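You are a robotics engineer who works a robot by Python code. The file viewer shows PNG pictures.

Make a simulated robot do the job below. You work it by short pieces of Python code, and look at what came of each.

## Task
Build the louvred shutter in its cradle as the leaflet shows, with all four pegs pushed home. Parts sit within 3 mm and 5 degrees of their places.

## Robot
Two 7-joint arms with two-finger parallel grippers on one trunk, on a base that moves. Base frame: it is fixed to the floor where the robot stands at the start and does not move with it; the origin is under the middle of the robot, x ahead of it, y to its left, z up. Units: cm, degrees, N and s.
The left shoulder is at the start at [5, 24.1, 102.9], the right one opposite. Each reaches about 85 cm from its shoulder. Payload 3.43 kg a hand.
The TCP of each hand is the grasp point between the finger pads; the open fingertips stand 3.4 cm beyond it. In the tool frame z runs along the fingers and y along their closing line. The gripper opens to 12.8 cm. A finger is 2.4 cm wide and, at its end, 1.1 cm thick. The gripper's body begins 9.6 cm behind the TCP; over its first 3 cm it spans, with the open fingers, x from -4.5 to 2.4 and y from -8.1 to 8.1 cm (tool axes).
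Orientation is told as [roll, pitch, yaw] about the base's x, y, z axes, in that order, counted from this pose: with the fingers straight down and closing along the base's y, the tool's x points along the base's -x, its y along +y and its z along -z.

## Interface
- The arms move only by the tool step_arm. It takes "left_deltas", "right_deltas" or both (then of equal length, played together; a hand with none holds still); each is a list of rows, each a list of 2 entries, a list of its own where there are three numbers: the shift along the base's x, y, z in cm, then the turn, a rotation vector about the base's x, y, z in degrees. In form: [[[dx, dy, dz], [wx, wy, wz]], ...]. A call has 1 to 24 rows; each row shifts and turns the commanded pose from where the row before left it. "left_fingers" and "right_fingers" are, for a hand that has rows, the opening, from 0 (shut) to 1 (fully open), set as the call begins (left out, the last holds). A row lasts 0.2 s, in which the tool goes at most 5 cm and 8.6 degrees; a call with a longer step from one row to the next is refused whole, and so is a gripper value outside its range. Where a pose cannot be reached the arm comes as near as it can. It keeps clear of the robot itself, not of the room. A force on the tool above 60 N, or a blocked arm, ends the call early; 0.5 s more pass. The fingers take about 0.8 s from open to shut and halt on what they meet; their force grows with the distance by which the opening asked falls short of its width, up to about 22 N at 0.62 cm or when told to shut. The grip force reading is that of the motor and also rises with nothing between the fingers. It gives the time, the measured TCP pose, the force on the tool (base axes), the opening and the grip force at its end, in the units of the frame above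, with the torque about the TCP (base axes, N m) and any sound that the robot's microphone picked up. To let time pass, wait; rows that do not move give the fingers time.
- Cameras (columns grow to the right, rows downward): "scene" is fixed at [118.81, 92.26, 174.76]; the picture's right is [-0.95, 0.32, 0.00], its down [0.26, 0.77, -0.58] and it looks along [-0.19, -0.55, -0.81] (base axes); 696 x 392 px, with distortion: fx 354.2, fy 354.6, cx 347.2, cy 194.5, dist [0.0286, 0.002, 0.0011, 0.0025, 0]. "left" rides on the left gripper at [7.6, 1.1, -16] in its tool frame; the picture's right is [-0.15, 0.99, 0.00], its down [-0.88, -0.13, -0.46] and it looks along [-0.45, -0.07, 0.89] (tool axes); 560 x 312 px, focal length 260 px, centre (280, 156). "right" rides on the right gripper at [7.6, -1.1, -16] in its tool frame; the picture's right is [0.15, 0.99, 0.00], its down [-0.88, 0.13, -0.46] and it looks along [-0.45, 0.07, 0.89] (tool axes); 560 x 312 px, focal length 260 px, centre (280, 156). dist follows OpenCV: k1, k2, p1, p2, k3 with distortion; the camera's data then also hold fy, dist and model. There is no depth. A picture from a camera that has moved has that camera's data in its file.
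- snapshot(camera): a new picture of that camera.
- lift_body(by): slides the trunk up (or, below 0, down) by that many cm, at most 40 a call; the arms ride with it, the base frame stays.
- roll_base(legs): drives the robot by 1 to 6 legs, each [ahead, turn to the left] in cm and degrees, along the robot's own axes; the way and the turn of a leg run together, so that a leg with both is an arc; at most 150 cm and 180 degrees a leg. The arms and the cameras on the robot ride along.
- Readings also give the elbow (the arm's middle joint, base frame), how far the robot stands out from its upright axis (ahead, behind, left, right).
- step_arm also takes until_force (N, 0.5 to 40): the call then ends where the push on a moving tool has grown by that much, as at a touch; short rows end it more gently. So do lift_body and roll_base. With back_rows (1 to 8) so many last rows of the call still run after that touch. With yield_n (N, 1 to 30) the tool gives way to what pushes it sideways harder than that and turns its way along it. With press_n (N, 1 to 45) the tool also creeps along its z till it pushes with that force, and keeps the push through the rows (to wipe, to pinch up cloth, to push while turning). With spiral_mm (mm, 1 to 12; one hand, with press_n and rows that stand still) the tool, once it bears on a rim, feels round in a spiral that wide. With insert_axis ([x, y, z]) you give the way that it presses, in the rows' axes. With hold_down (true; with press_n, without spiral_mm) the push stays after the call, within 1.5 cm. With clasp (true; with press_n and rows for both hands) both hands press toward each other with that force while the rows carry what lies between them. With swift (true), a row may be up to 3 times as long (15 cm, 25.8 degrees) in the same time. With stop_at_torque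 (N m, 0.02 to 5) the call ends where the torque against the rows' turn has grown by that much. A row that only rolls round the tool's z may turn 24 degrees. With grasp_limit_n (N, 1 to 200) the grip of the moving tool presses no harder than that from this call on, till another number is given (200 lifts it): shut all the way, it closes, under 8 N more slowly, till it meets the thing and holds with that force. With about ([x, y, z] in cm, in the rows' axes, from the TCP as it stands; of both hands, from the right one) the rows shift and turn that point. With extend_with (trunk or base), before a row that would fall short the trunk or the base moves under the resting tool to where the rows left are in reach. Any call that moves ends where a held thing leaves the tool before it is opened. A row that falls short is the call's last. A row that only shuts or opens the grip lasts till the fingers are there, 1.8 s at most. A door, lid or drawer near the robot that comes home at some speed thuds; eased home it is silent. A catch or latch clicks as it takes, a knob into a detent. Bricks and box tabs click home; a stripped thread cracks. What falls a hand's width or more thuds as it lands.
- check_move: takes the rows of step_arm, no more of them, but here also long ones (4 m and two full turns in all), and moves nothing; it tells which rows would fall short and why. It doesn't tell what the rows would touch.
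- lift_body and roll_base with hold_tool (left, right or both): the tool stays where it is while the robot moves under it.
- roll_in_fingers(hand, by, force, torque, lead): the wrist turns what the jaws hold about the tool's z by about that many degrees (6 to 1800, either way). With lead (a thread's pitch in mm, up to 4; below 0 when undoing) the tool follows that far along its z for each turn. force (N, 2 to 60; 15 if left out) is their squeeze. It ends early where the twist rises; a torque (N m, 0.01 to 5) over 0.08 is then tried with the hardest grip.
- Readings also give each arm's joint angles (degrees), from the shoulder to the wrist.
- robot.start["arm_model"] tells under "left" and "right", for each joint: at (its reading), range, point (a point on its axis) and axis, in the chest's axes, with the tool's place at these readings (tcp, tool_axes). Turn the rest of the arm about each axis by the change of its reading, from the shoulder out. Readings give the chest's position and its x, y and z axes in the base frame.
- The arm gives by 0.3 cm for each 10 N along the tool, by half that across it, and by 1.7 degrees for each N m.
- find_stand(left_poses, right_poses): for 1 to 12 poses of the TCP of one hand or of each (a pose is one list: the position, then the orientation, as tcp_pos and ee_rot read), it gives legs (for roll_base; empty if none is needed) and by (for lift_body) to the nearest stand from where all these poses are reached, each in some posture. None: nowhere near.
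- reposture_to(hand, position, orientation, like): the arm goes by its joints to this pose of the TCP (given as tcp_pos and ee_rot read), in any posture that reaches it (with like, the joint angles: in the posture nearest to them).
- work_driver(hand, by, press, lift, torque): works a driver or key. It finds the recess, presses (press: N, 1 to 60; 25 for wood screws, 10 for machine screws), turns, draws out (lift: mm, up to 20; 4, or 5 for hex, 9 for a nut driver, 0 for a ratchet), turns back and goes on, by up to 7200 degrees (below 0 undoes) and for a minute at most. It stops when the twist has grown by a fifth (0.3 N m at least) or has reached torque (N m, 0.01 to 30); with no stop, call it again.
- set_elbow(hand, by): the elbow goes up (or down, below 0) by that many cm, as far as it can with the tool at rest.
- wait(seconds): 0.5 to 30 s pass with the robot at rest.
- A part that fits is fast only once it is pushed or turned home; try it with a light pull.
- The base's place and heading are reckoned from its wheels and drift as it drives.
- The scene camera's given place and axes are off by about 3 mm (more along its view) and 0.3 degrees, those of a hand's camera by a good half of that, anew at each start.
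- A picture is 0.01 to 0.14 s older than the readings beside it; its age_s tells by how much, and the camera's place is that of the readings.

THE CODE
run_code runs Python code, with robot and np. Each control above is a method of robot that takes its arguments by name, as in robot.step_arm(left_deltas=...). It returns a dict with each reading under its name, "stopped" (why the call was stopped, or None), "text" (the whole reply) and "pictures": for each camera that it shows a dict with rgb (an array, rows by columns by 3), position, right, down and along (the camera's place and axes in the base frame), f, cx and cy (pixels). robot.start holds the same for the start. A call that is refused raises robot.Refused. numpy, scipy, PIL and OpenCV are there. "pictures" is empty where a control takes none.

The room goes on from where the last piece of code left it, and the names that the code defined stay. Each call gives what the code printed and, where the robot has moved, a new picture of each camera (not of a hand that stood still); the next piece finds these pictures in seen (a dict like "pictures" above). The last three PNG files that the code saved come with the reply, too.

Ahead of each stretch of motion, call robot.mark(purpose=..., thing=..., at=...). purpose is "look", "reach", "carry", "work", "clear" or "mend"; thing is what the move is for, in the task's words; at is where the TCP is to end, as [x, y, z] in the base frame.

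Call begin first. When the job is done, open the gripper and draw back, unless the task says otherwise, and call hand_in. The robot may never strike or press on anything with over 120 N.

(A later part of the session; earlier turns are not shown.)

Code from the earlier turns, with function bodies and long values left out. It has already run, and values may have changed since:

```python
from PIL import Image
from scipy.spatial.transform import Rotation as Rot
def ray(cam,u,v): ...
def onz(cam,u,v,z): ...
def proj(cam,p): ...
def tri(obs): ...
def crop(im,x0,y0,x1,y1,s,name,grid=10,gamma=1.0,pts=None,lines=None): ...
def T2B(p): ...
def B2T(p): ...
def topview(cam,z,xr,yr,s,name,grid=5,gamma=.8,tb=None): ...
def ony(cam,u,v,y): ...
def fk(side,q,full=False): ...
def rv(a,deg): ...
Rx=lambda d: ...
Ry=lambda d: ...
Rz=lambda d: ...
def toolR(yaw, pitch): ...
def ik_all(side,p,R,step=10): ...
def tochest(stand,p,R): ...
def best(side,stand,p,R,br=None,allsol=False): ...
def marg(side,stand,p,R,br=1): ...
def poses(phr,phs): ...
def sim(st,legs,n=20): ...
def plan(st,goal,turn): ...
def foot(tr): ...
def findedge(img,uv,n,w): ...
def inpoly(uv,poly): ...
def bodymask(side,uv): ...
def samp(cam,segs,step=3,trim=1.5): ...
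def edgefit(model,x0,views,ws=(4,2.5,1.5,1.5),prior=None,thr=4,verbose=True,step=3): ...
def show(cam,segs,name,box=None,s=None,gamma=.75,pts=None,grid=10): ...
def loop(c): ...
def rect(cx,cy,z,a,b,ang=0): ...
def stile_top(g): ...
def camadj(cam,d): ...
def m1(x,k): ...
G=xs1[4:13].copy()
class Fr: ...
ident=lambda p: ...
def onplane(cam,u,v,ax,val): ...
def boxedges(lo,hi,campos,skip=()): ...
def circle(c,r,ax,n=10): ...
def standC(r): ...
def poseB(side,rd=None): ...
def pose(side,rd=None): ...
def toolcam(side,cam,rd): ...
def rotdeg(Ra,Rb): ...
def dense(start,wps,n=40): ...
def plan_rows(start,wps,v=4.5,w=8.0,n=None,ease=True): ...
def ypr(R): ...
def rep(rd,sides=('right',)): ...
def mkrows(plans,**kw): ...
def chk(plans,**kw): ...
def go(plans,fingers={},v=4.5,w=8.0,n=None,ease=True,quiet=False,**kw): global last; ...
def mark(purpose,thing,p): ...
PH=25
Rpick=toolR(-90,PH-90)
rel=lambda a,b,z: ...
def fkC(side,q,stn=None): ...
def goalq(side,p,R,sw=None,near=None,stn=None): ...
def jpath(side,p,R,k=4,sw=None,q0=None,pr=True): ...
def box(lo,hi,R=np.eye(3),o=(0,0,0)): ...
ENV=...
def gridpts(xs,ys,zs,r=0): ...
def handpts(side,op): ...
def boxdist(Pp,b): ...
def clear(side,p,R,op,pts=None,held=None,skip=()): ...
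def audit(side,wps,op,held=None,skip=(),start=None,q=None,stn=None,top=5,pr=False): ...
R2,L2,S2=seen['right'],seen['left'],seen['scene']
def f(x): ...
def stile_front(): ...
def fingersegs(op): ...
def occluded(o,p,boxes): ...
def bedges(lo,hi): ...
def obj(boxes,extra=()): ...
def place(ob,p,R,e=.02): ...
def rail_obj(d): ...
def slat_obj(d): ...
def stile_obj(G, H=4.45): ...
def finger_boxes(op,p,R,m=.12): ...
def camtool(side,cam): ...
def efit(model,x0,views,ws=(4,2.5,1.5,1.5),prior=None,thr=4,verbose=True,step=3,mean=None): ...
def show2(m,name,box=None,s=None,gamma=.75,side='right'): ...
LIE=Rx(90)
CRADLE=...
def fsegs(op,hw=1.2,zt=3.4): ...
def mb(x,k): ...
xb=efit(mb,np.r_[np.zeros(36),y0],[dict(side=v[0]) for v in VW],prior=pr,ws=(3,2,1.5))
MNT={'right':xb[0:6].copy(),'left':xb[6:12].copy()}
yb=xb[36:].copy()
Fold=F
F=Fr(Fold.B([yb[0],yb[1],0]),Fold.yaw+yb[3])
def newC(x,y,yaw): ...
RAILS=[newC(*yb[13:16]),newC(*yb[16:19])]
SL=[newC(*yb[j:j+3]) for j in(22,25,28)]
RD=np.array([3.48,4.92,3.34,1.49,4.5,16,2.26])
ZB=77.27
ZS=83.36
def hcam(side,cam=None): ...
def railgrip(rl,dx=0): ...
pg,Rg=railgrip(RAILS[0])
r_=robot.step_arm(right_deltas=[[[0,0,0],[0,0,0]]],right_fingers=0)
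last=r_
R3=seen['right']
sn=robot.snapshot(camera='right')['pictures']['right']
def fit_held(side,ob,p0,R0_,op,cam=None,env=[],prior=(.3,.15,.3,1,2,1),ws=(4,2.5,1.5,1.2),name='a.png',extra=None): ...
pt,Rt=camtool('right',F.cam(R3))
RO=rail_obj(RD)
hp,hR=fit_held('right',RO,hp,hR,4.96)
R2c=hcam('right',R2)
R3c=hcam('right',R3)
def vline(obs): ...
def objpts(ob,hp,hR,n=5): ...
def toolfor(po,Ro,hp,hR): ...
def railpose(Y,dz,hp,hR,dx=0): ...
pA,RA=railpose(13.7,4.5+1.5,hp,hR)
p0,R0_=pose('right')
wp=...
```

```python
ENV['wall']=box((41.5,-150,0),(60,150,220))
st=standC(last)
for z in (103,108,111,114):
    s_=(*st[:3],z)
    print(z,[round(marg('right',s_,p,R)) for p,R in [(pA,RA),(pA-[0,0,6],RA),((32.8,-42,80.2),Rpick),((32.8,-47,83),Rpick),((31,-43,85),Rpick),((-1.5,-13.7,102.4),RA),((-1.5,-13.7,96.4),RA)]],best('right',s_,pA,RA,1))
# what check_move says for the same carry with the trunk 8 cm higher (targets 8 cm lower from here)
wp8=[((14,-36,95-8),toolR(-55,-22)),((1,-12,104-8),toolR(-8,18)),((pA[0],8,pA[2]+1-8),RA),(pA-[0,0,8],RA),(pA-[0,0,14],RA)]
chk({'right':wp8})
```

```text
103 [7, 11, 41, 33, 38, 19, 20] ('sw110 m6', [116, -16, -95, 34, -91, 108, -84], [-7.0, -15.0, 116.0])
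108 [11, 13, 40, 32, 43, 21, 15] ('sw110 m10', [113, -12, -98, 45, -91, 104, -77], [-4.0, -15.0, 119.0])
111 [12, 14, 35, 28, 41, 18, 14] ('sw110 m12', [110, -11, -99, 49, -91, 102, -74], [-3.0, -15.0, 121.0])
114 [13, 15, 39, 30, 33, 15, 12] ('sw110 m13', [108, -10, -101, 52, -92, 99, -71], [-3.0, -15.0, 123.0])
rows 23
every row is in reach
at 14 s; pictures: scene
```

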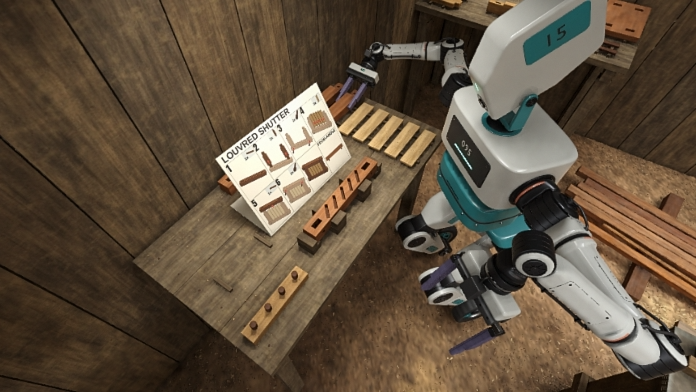

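```python
mark('carry','first rail',pA-[0,0,6])
last=robot.lift_body(by=8);rep(last)
wp=[((14,-35,96),toolR(-55,-22)),((1,-12,104),toolR(-8,18)),((pA[0],8,pA[2]+.8),RA),(pA,RA)]
audit('right',wp,5,held=objpts(RO,hp,hR),top=4)
rows=mkrows({'right':wp})['right'];t=robot.check_move(right_deltas=rows)['text'];print(t)
if 'every row' in t: go({'right':wp})
```

```text
right t 15.5 p [ 26.67 -42.13  88.37] ypr [-91.33 -65.1   -0.1 ] F [-0.26  0.32 -2.1 ] T [-0.13 -0.03  0.02] open 4.96 21.9 q [109, 121, -118, 83, -31, 69, -94] elb [ -2. -70. 105.] chest z 110.55
rows 22 margins [26, 25, 23, 21, 19, 16, 12, 8, 24, 20, 16, 14, 15, 17, 21, 24, 28, 27, 25, 24, 19, 15, 12] q end [ 114.  -12. -107.   48.  -82.   98.  -75.]
[(('held', 'stile'), (1.5, 22)), (('held', 'endR'), (2.9, 11)), (('held', 'leaflet'), (3.2, 5)), (('held', 'blkL'), (3.2, 21))]
every row is in reach
right t 20.4 p [ -1.49  13.78 102.58] ypr [-0.43 25.5   0.5 ] F [-0.28 -0.04 -1.9 ] T [-0.    0.01  0.02] open 4.96 22.2 q [114, -11, -105, 49, -84, 98, -74] elb [ -4. -15. 122.] chest z 110.79
  > right joints allow a turn about the tool's z of: [240.0, -90.0]
at 20 s; pictures: scene, right, left
```

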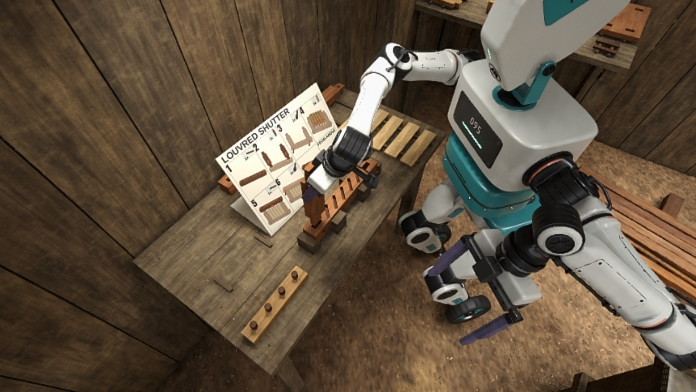

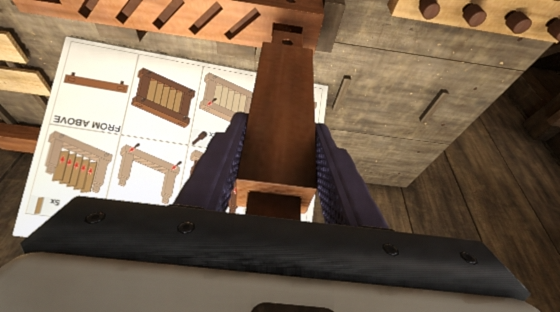

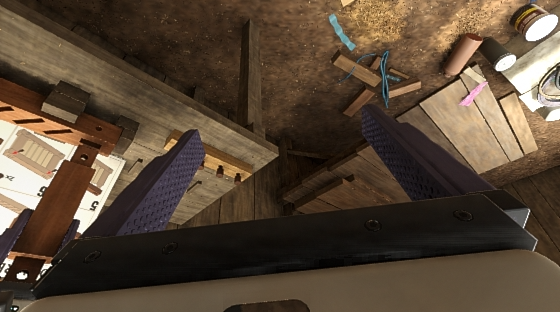

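```python
SO=stile_obj(G,4.5)
rotv=lambda v:Rot.from_rotvec(np.radians(v)).as_matrix()
def fit_rel(side,ob,hp,hR,op,fixed=None,other=None,hprior=(.2,.1,.2,.6,1.5,.6),sprior=(.2,.2,.1,.1,.1,.15),ws=(4,2.5,1.5,1.2),name='a.png',bx=None,env=None):
    """fits the held part (tool frame) and the fixed work (offset) in one picture; returns held pose and the tool pose as seen from the work"""
    fixed=fixed or [(SO,np.array([0,0,ZS]),np.eye(3))];env=CRADLE if env is None else env
    cam=F.cam(seen[side]);pt,Rt=camtool(side,cam);c=camadj(cam,MNT[side]);piv=pt+Rt@hp;piv=np.array([piv[0],piv[1],ZS])
    views=[dict(side=side)]
    if other:
        cam2=F.cam(seen[other]);p2,R2_=camtool(other,cam2);views.append(dict(side=other))
    def m(x,k):
        S=[];B=[];Rw=rotv(x[9:12])
        for o,p,R in fixed:
            s,b=place(o,piv+Rw@(p-piv)+x[6:9],Rw@R);S.append(s);B+=b
        s,b=place(ob,pt+Rt@(hp+x[:3]),Rt@rotv(x[3:6])@hR);S.append(s);B+=b+env+finger_boxes(op,pt,Rt)
        if k==0: return c,np.concatenate(S),B
        return camadj(camadj(cam2,MNT[other]),x[12:18]),np.concatenate(S),B+finger_boxes(last[other+'_opening'],p2,R2_)+[box((-4.5,-8.1,-13),(2.4,8.1,-9.6),Rt,pt)]
    pr=list(hprior)+list(sprior)+([.15]*3+[.15]*3 if other else [])
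    x=efit(m,np.zeros(len(pr)),views,prior=pr,ws=ws,step=2)
    print('held d',x[:6],'work d',x[6:12],x[12:]);print('sd',efit.sd[:12])
    if name: show2(m(x,0),name,side=side,box=bx)
    if other: show2(m(x,1),'b.png',side=other)
    Rw=rotv(x[9:12]);ptw=piv+Rw.T@(pt-piv-x[6:9]);Rtw=Rw.T@Rt
    return hp+x[:3],rotv(x[3:6])@hR,ptw,Rtw
R4,L4=seen['right'],seen['left']
hp,hR,ptw,Rtw=fit_rel('right',RO,hp,hR,4.96,other='left',bx=[120,0,350,130])
def partpose(ptw,Rtw,hp,hR,half):
    R=Rtw@hR;ax=R[:,2]*np.sign(R[2,2]);c=ptw+Rtw@hp
    print('tip',c-ax*half,'lean x,y deg',np.degrees(ax[:2]),'width dir',np.degrees(np.arctan2(R[1,0],R[0,0])).round(2));return c,R
partpose(ptw,Rtw,hp,hR,12.5);print(ptw,ypr(Rtw),camtool('right',F.cam(R4))[0])
Image.fromarray(R4['rgb'][20:245,0:340][::-1,::-1]).resize((1360,900),Image.LANCZOS).save('c.png')
```

```text
n,medres [(682, 0.15), (406, 0.11)]
held d [ 0.1  -0.01 -0.13 -0.03 -0.42 -0.07] work d [ 0.   -0.09 -0.02  0.02  0.01  0.04] [-0.09 -0.14 -0.05  0.07 -0.1  -0.09]
sd [0.01 0.01 0.02 0.12 0.07 0.23 0.02 0.01 0.03 0.06 0.09 0.04]
tip [ 0.   13.78 84.94] lean x,y deg [-0.65 -0.3 ] width dir 89.75
[ -1.52  13.71 102.43] [-0.51 25.65  0.35] [ -1.51  13.61 102.41]
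at 20 s; pictures: a.png, b.png, c.png
```

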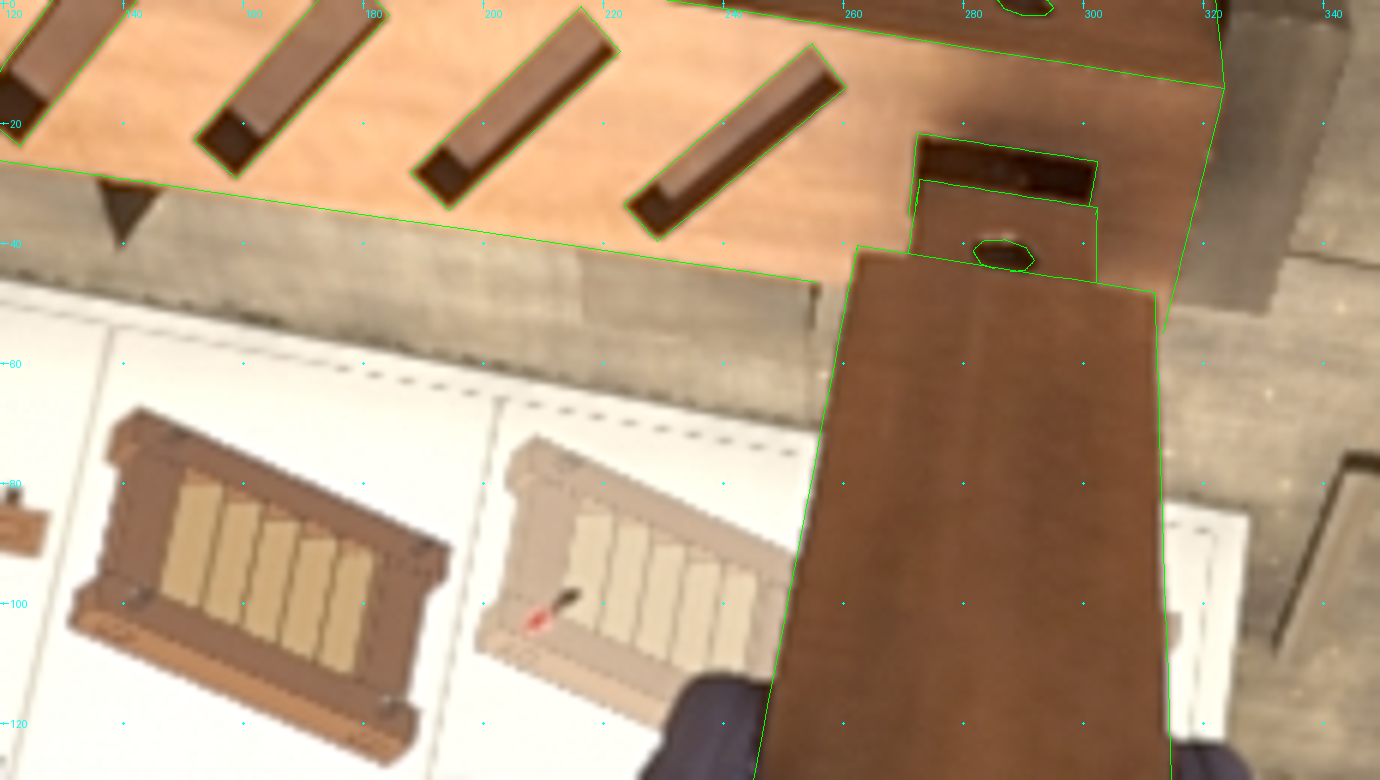

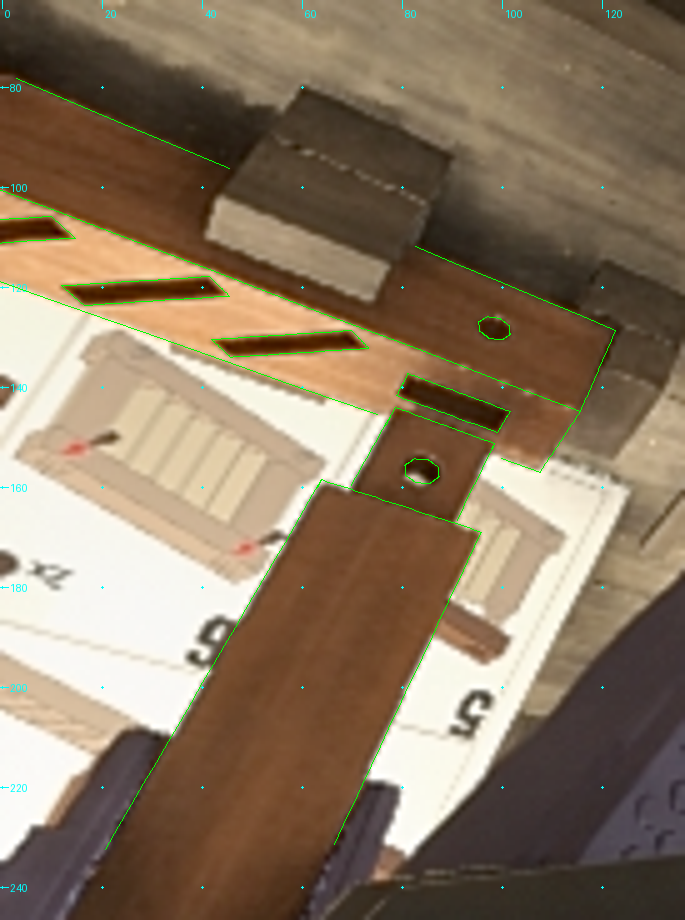

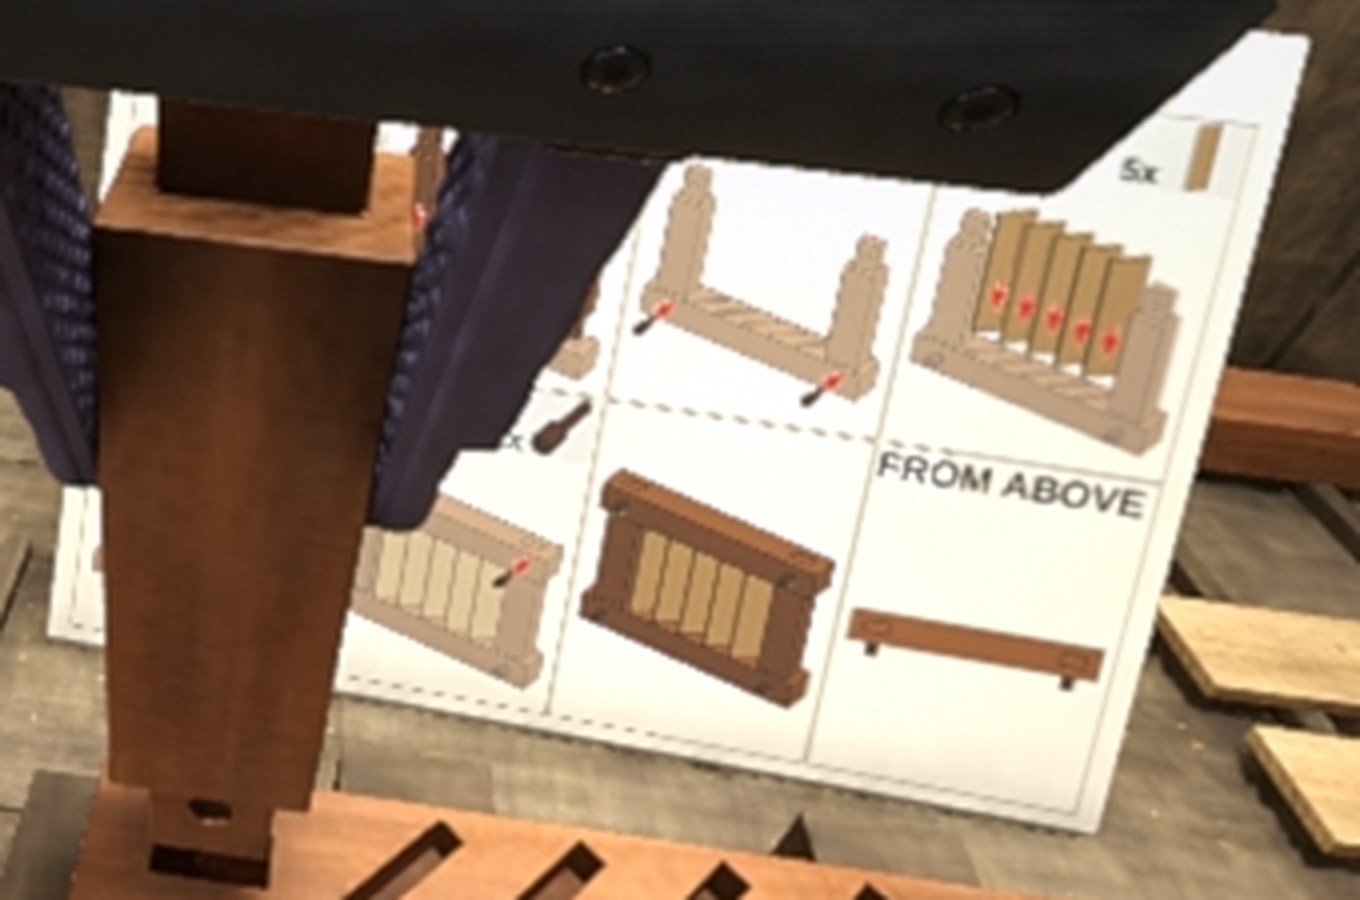

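```python
def step(side,rows,fingers=None,quiet=False,**kw):
    global last
    a={side+'_deltas':[[(F.R@np.array(d,float)).round(4).tolist(),(F.R@np.array(w,float)).round(4).tolist()] for d,w in rows]}
    if fingers is not None:a[side+'_fingers']=float(fingers)
    for k in('about','insert_axis'):
        if k in kw: kw[k]=(F.R@np.array(kw[k],float)).round(4).tolist()
    last=robot.step_arm(**a,**kw)
    if not quiet or last['stopped']: rep(last,(side,))
    return last
O3=(0,0,0)
pT,RT=railpose(13.7,4.5+.8,hp,hR)
d=pT-ptw;w=rotdeg(Rtw,RT);print(d,w)
step('right',[(d,w),((0,0,-.5),O3),((0,0,-.5),O3)]+[((0,0,-1.15),O3)]*4,until_force=7)
print('seated z would be',railpose(13.7,0,hp,hR)[0])
```

```text
[ 0.19  0.   -0.76] [-0.3   0.65  0.25]
STOPPED: stopped in row 4 (right hand): the force on the tool changed by as much as was asked; the commanded pose now lies on the row's line, as far along as the tool got
right t 22.0 p [ -1.29  13.77 101.06] ypr [ 0.17 25.1  -0.1 ] F [-0.94 -0.92 -2.7 ] T [-0.04  0.06  0.01] open 4.96 22.2 q [112, -11, -106, 50, -85, 97, -73] elb [ -3. -15. 122.] chest z 110.78
  > right joints allow a turn about the tool's z of: [240.0, -90.0]
  > stopped in row 4 (right hand): the force on the tool changed by as much as was asked; the commanded pose now lies on the row's line, as far along as the tool got
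seated z would be [-1.32 13.71 96.37]
at 22 s; pictures: scene, right
```

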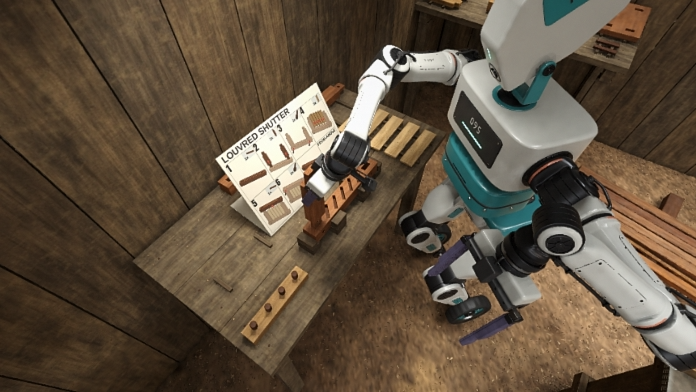

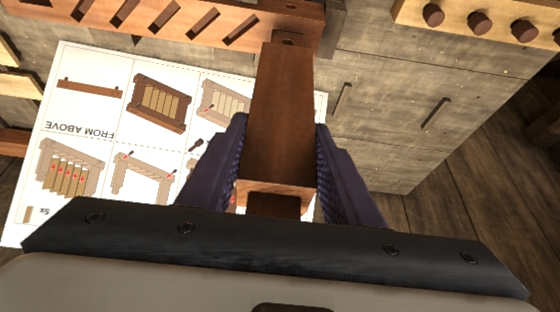

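```python
seen['left']=robot.snapshot(camera='left')['pictures']['left']
R5,L5=seen['right'],seen['left']
hp2,hR2,ptw,Rtw=fit_rel('right',RO,hp,hR,4.96,other='left',bx=[240,0,340,70])
partpose(ptw,Rtw,hp2,hR2,12.5);print(ptw,ypr(Rtw),camtool('right',F.cam(R5))[0])
crop(R5['rgb'],255,5,320,55,18,'a.png',gamma=.55)
crop(L5['rgb'],60,120,120,170,18,'b.png',gamma=.55)
```

```text
n,medres [(744, 0.16), (401, 0.11)]
held d [-0.01  0.    0.   -0.02 -0.05 -0.05] work d [ 0.02  0.03  0.07 -0.    0.    0.06] [-0.02 -0.02 -0.01  0.06 -0.11 -0.11]
sd [0.01 0.01 0.02 0.12 0.07 0.22 0.01 0.01 0.03 0.06 0.09 0.04]
tip [ 0.05 13.76 83.38] lean x,y deg [-0.01  0.  ] width dir 90.27
[ -1.28  13.76 100.89] [ 0.11 24.97  0.01] [ -1.26  13.79 100.96]
at 22 s; pictures: a.png, b.png
```

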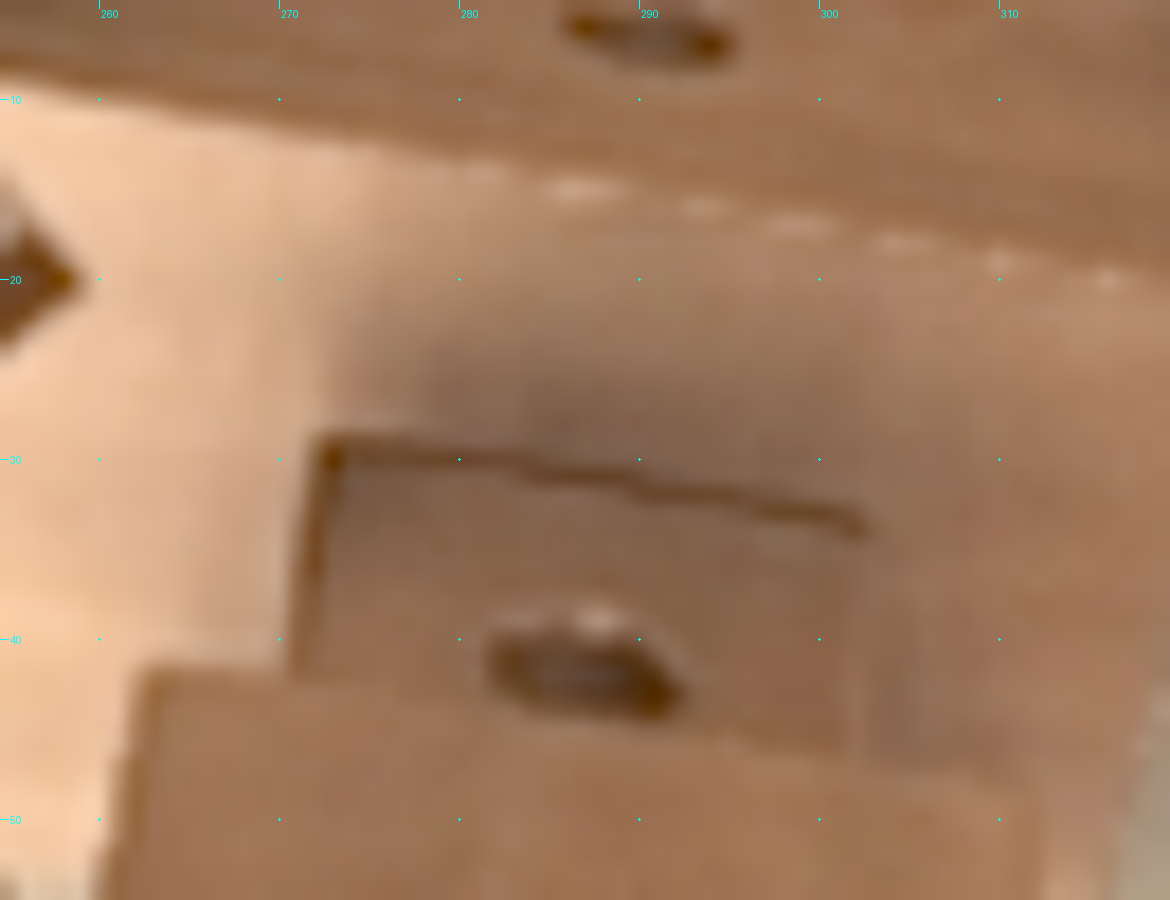

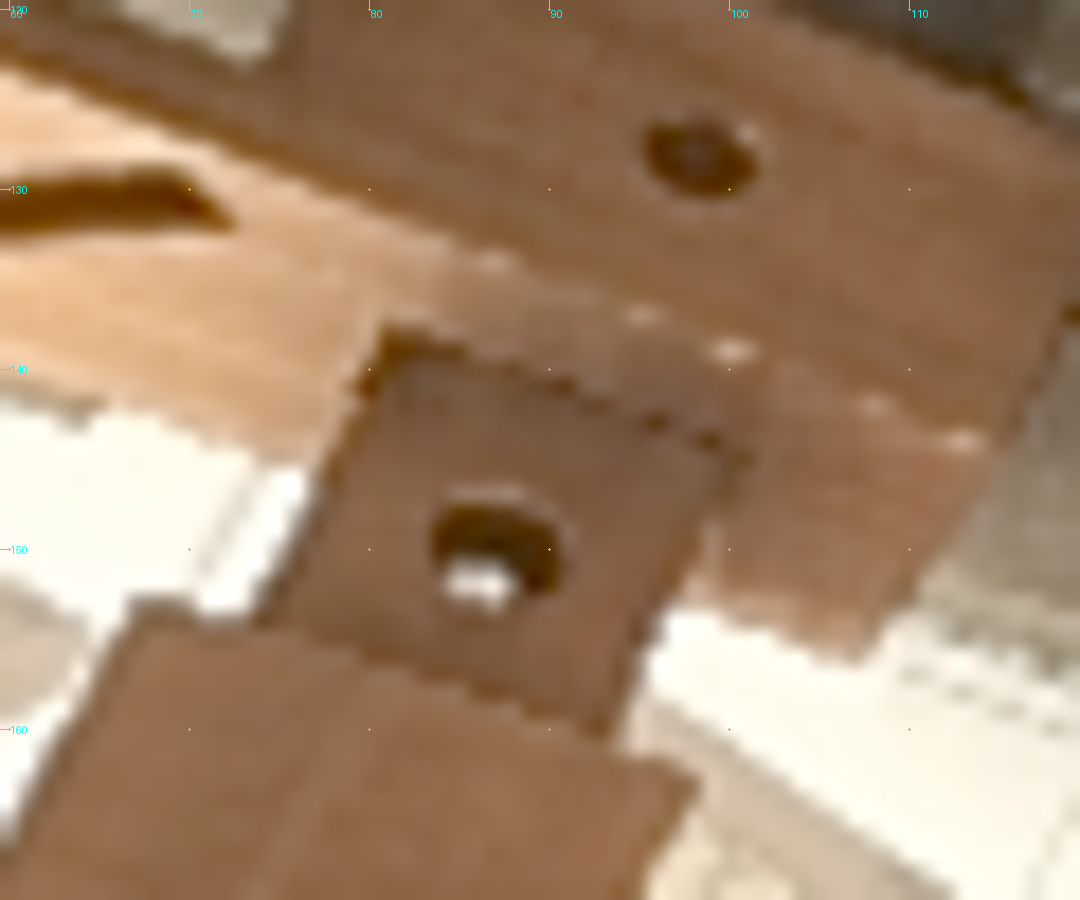

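```python
hp,hR=hp2,hR2
step('right',[((-.045,-.065,.03),(0,0,-.2)),((0,0,-.4),O3),((0,0,-.6),O3)]+[((0,0,-1.0),O3)]*4,until_force=8)
```

```text
STOPPED: stopped in row 7 (right hand): the force on the tool changed by as much as was asked; the commanded pose now lies on the row's line, as far along as the tool got
right t 25.0 p [-1.36 13.76 96.58] ypr [-0.03 25.   -0.4 ] F [-0.32 -0.26  0.9 ] T [ 0.1  -0.01  0.04] open 4.96 21.6 q [108, -10, -108, 52, -86, 94, -70] elb [ -3. -15. 119.] chest z 110.78
  > right joints allow a turn about the tool's z of: [240.0, -100.0]
  > stopped in row 7 (right hand): the force on the tool changed by as much as was asked; the commanded pose now lies on the row's line, as far along as the tool got
at 25 s; pictures: scene, right
```

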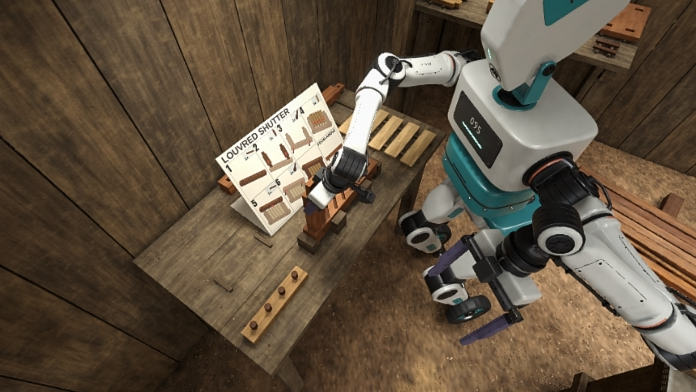

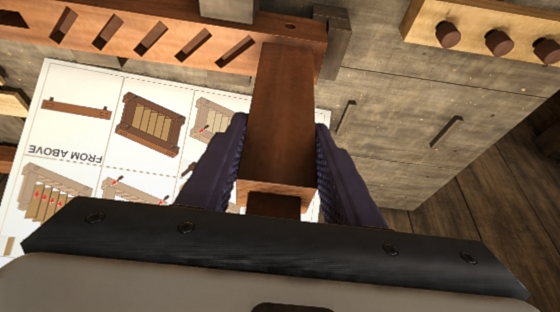

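```python
R6=seen['right']
hp2,hR2,ptw,Rtw=fit_rel('right',RO,hp,hR,4.96,bx=[200,0,360,100])
partpose(ptw,Rtw,hp2,hR2,8)
ENV['railL']=box((-1.75,11.2,83.3),(1.75,16.2,99.4));ENV['tenL']=box((-.75,12,99),(.75,15.4,103.9))
p0,R0_=pose('right')
pg2=np.array([33.1,-42,80.2]);Rg2=toolR(-94,PH-90)
wp=[(p0+[-4.5,0,4.5],R0_),((-4,0,101),toolR(-5,18)),((8,-22,92),toolR(-35,-10)),((22,-39,86),toolR(-75,-48)),((31,-47.5,84),Rg2)]
audit('right',wp,10,top=8)
chk({'right':wp})
audit('right',[(pg2-3*Rg2[:,2],Rg2),(pg2,Rg2)],10,start=wp[-1],q=goalq('right',*wp[-1],sw=70),top=8)
```

```text
n,medres [(856, 0.15)]
held d [ 0.02 -0.   -0.04  0.05 -0.08  0.09] work d [ 0.06  0.05  0.1  -0.01  0.07  0.09] []
sd [0.01 0.01 0.02 0.13 0.09 0.21 0.01 0.01 0.03 0.06 0.07 0.04]
tip [-0.03 13.69 83.48] lean x,y deg [-0.27  0.29] width dir 89.71
rows 22 margins [14, 12, 10, 19, 25, 30, 29, 32, 26, 22, 20, 19, 20, 22, 26, 30, 20, 21, 22, 24, 40, 41, 31] q end [-32.  54.  56.  60. -59.  90. -92.]
[(('tip', 'railF'), (0.7, 22)), (('tip', 'railL'), (0.8, 4)), (('tip', 'leaflet'), (1.9, 13)), (('tip', 'tenL'), (2.1, 3)), (('fing', 'railF'), (2.3, 22)), (('fing', 'railL'), (2.4, 0)), (('fing', 'leaflet'), (2.6, 13)), (('fing', 'tenL'), (2.6, 4))]
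rows 22
every row is in reach
rows 2 margins [31, 31, 35] q end [-26.  58.  37.  57. -52.  80. -96.]
[(('tip', 'railF'), (0.4, 1)), (('fing', 'railF'), (0.4, 1)), (('body', 'wall'), (0.9, 2)), (('fing', 'wall'), (1.4, 2)), (('tip', 'table'), (1.7, 2)), (('tip', 'wall'), (2.1, 2)), (('body', 'railF'), (3.0, 2)), (('fing', 'table'), (3.3, 2))]
at 25 s; pictures: scene, a.png
```

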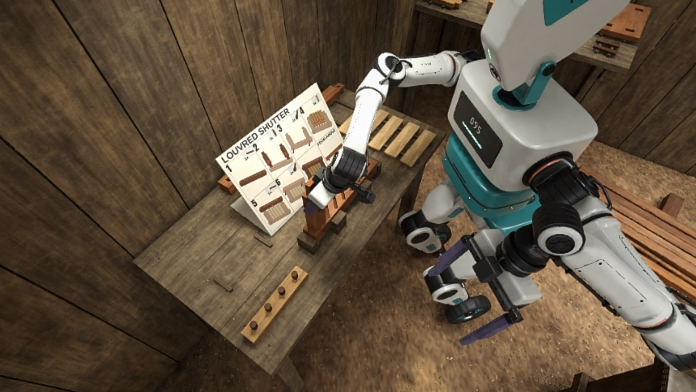

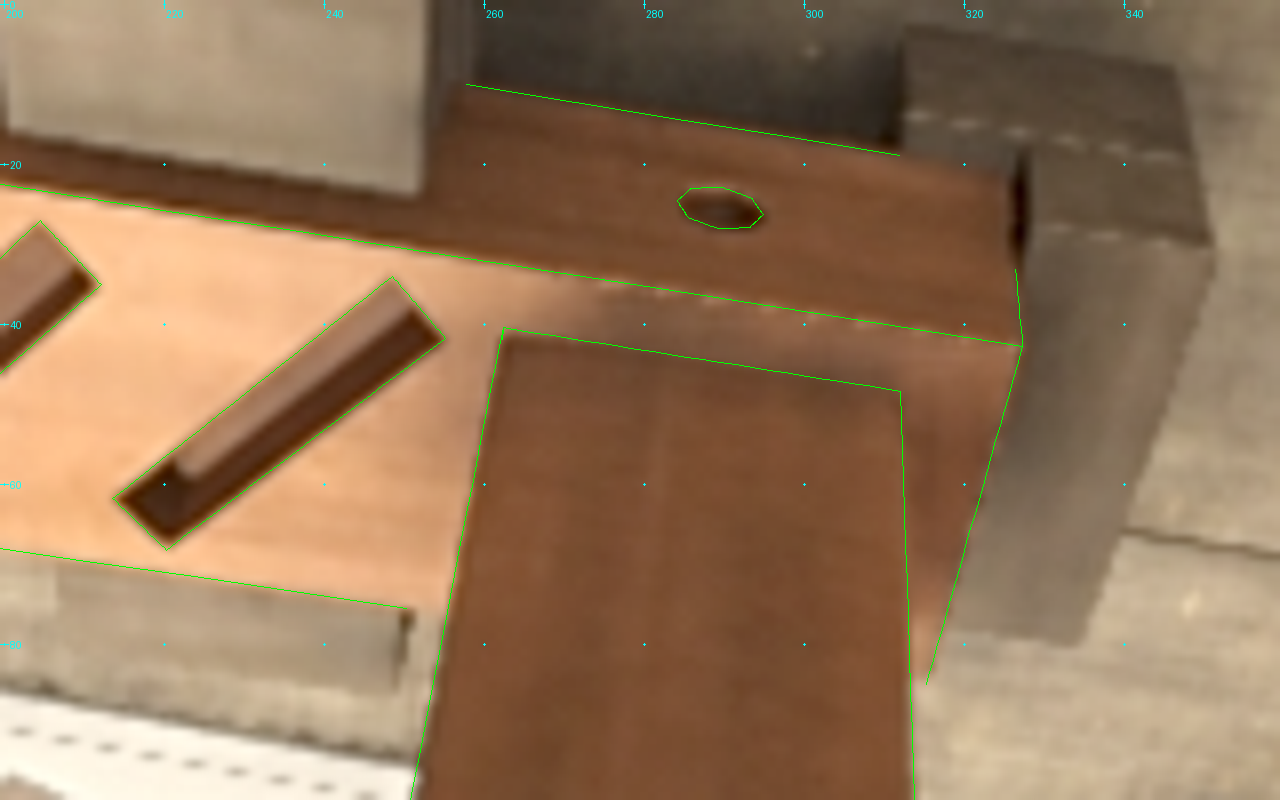

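```python
wp=[(p0+[-6,0,4.5],R0_),((-6,0,101),toolR(-5,18)),((5,-24,92.5),toolR(-35,-10)),((21,-40,86.5),toolR(-75,-48)),((31.8,-47.5,84.8),Rg2)]
audit('right',wp,10.2,top=6)
mark('clear','first rail',wp[0][0])
step('right',[(O3,O3)],fingers=.8,quiet=True)
mark('reach','second rail',pg2)
go({'right':wp})
```

```text
rows 23 margins [14, 12, 8, 14, 20, 28, 32, 30, 26, 20, 15, 12, 12, 13, 16, 21, 17, 19, 20, 21, 23, 40, 41, 35] q end [-31.  56.  55.  58. -59.  91. -91.]
[(('tip', 'railF'), (1.5, 23)), (('body', 'wall'), (2.2, 23)), (('tip', 'railL'), (2.3, 4)), (('fing', 'railL'), (2.5, 0)), (('fing', 'wall'), (2.6, 23)), (('fing', 'railF'), (3.1, 23))]
right t 31.3 p [ 31.71 -47.55  84.75] ypr [-94.53 -65.2   -0.6 ] F [-1.32  0.24  0.  ] T [-0.   -0.02 -0.02] open 10.23 0.1 q [131, 117, -131, 58, -37, 82, -99] elb [  1. -67. 101.] chest z 110.66
  > right joints allow a turn about the tool's z of: [290.0, -80.0]
at 31 s; pictures: scene, right
```

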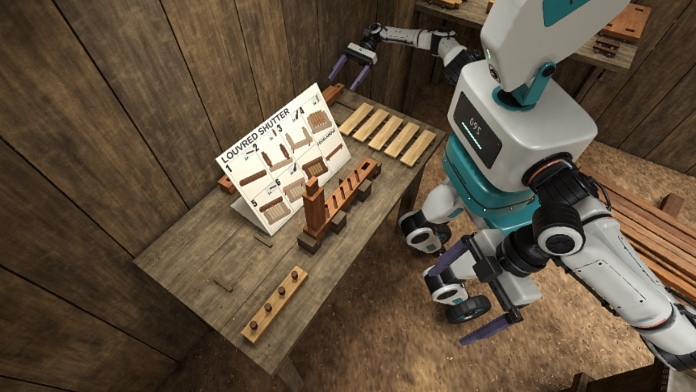

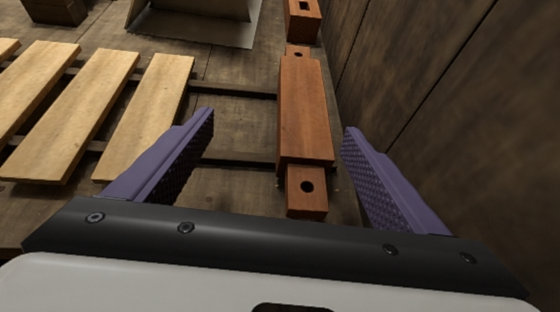

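```python
R7=seen['right'];R7c=hcam('right',R7)
def fit_lying(side,ob,x0,zc,op,name='a.png',env=[],ws=(4,2.5,1.5),cam=None):
    cam=F.cam(cam or seen[side]);pt,Rt=camtool(side,cam);c=camadj(cam,MNT[side])
    def m(x,k):
        s,b=place(ob,np.array([x[0],x[1],x[3]]),Rz(x[2])@LIE);return c,s,b+env+finger_boxes(op,pt,Rt)
    x=efit(m,np.r_[x0,zc],[dict(side=side)],prior=[1,1,2,.05],ws=ws,step=2);print('lying',x)
    if name: show2(m(x,0),name,side=side)
    return x
xf=fit_lying('right',RO,RAILS[1],ZB+1.74,10.23,name=None)
crop(R7['rgb'],230,0,560,200,4,'a.png',gamma=.55)
crop(R7['rgb'],100,0,340,70,6,'b.png',gamma=.55)
```

```text
n,medres [(355, 0.19)]
lying [ 34.95 -36.86  -0.94  78.97]
at 31 s; pictures: a.png, b.png
```

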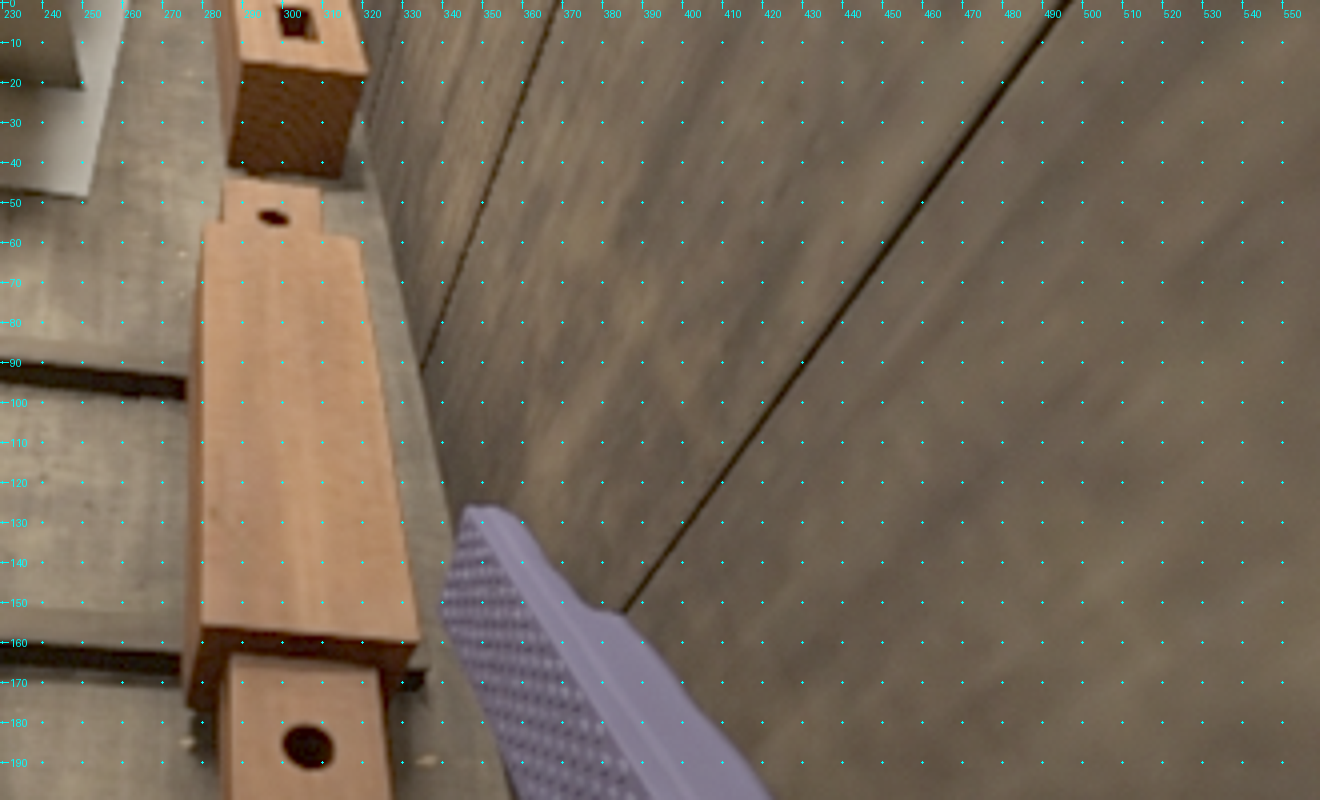

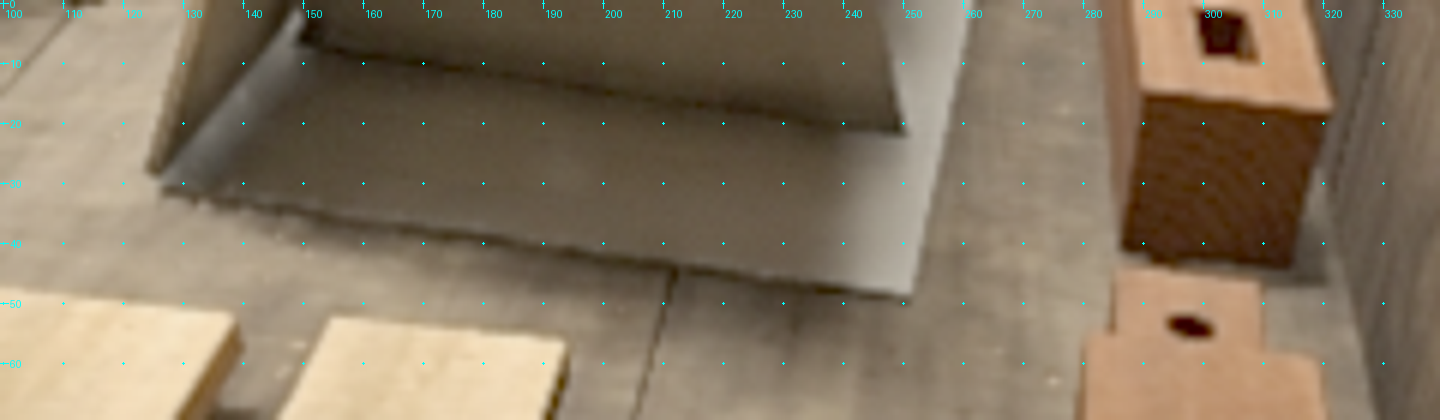

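```python
w1=vline([(R2c,363,86.5),(R2c,404.5,0),(R3c,404,89),(R3c,460.5,0),(R7c,335,92.5),(R7c,368.5,0)]);w2=vline([(R2c,381.5,173),(R2c,520.5,0),(R3c,449.5,232),(R3c,559,168.5),(R7c,385.5,152),(R7c,497,0)])
print(w1,w2,vline([(R2c,381.5,173),(R2c,520.5,0),(R7c,385.5,152),(R7c,497,0)]))
print('stile2 end',tri([(R2c,325.5,15.5),(R7c,289.7,14.5)]),tri([(R2c,353.7,20),(R7c,321.7,18.3)]),[onz(R7c,*uv,ZB+4.5) for uv in[(289.7,14.5),(321.7,18.3)]])
print('leaflet base',onz(R7c,251.5,49,76.2),onz(R7c,126,31,76.2),'gusset',onz(R7c,250.5,21.5,76.3),onz(R7c,149,6.5,76.3))
if min(w1[0],w2[0])>41.3:
    pg2=np.array([33.1,-41.9,80.2])
    go({'right':[(pg2-2.5*Rg2[:,2]+[.1,0,.8],Rg2),(pg2,Rg2)]},v=2.2,until_force=8)
```

```text
[ 41.7  -27.07] [ 41.74 -44.28] [ 37.76 -49.22]
stile2 end (array([ 34.39, -15.44,  79.86]), [0.02, 0.02]) (array([ 40.29, -12.36,  78.64]), [0.05, 0.05]) [array([ 33.93, -19.94,  81.77]), array([ 38.64, -19.81,  81.77])]
leaflet base [ 28.76 -20.58  76.2 ] [  9.86 -19.57  76.2 ] gusset [ 28.09 -11.89  76.3 ] [ 10.79 -11.1   76.3 ]
right t 34.8 p [ 33.24 -41.74  80.1 ] ypr [-93.73 -64.7    0.2 ] F [-0.74 -0.32 -1.  ] T [-0.01 -0.    0.03] open 10.23 0.0 q [149, 118, -147, 57, -43, 76, -99] elb [  3. -64.  98.] chest z 110.92
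  > right joints allow a turn about the tool's z of: [270.0, -80.0]
at 35 s; pictures: scene, right
```

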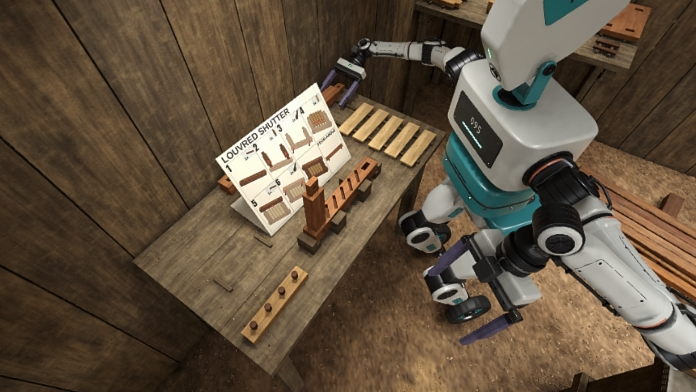

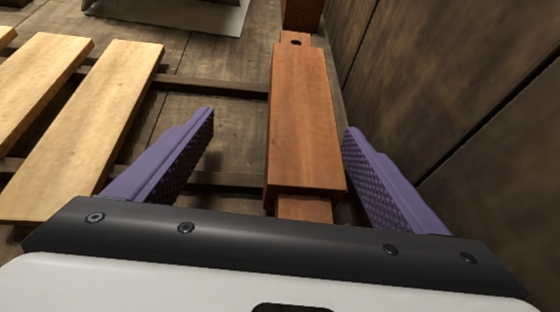

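```python
step('right',[(O3,O3)],fingers=0)
seen['right']=robot.snapshot(camera='right')['pictures']['right']
hp,hR=fit_held('right',RO,hp,hR,4.96,prior=(.6,.15,.6,1,2,1),ws=(6,3,1.5,1.2));print(hp)
ENV.pop('railF',None)
pA,RA=railpose(-13.7,4.5+.8,hp,hR);print(pA,ypr(RA))
p0,R0_=pose('right')
wp=[(p0+[-3,-1,5.5],toolR(-88,-60)),((14,-37,96),toolR(-55,-22)),((2,-22,104),toolR(-8,18)),(pA,RA)]
audit('right',wp,5,held=objpts(RO,hp,hR),top=8)
chk({'right':wp})
```

```text
right t 36.4 p [ 33.23 -41.78  80.11] ypr [-93.03 -64.9    0.7 ] F [-0.16  0.12 -0.4 ] T [-0.12 -0.02 -0.03] open 4.96 21.7 q [149, 119, -147, 57, -43, 76, -99] elb [  3. -64.  98.] chest z 110.92
  > right joints allow a turn about the tool's z of: [270.0, -80.0]
n,medres [(302, 0.17)]
d [ 0.09 -0.    0.24  0.25  0.53  0.37] sd [0.01 0.01 0.02 0.13 0.07 0.24]
[ 1.01 -0.01  5.35]
[ -1.39 -13.71 101.92] [ 0.25 25.49  0.09]
rows 19 margins [36, 45, 43, 22, 19, 16, 13, 9, 6, 19, 17, 14, 12, 10, 10, 10, 11, 13, 16, 18] q end [ 134.   31. -107.  126.  -73.   94.  -42.]
[(('body', 'wall'), (0.7, 0)), (('held', 'stile'), (0.8, 19)), (('held', 'table'), (1.0, 0)), (('tip', 'table'), (1.6, 0)), (('held', 'blkR'), (3.0, 19)), (('fing', 'table'), (3.2, 0)), (('held', 'endR'), (3.2, 18)), (('back', 'wall'), (3.5, 0))]
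rows 19
every row is in reach
at 36 s; pictures: scene, right, a.png
```

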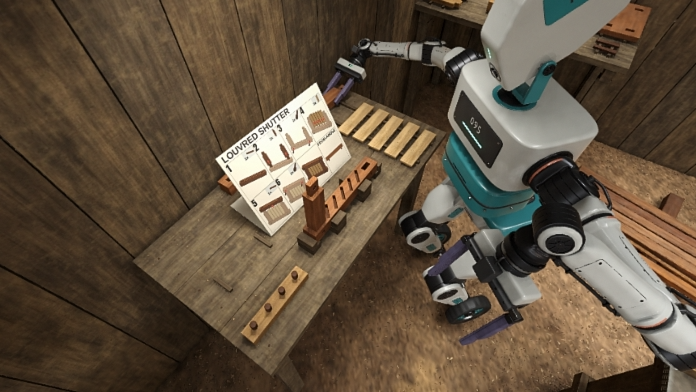

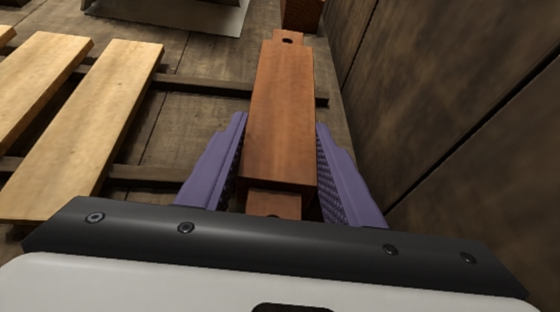

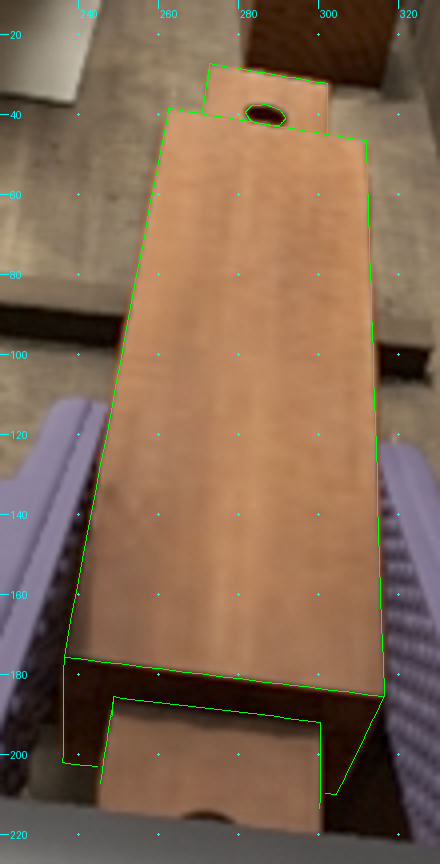

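```python
pA,RA=railpose(-13.7,4.5+1.0,hp,hR)
wp=[(p0+[-3,-1,5.5],toolR(-88,-60)),((14,-37,96),toolR(-55,-22)),((2,-22,104.5),toolR(-8,18)),(pA,RA)]
mark('carry','second rail',pA-[0,0,5.5])
go({'right':wp})
seen['left']=robot.snapshot(camera='left')['pictures']['left'];seen['right']=robot.snapshot(camera='right')['pictures']['right']
FIX=[(SO,np.array([0,0,ZS]),np.eye(3))]
hp,hR,ptw,Rtw=fit_rel('right',RO,hp,hR,4.96,bx=[220,0,400,100],env=CRADLE+[ENV['railL']])
partpose(ptw,Rtw,hp,hR,12.5);print(ptw,ypr(Rtw),camtool('right',F.cam(seen['right']))[0])
crop(seen['right']['rgb'],255,5,320,55,16,'b.png',gamma=.55)
```

```text
right t 40.6 p [ -1.37 -13.68 102.1 ] ypr [ 0.17 25.4   0.2 ] F [-1.04 -0.72 -2.1 ] T [-0.    0.03  0.02] open 4.96 22.8 q [126, 32, -99, 126, -75, 101, -40] elb [ 10. -34. 127.] chest z 110.89
  > right joints allow a turn about the tool's z of: [230.0, -130.0]
n,medres [(891, 0.18)]
held d [ 0.11 -0.01 -0.17 -0.05 -0.59  0.18] work d [0.05 0.13 0.06 0.   0.16 0.1 ] []
sd [0.01 0.01 0.02 0.12 0.07 0.2  0.02 0.01 0.03 0.07 0.08 0.04]
tip [ -0.05 -13.65  84.34] lean x,y deg [-0.65 -0.25] width dir 89.76
[ -1.42 -13.71 101.99] [ 0.09 25.54  0.24] [ -1.32 -13.58 102.06]
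at 41 s; pictures: scene, right, a.png, b.png
```

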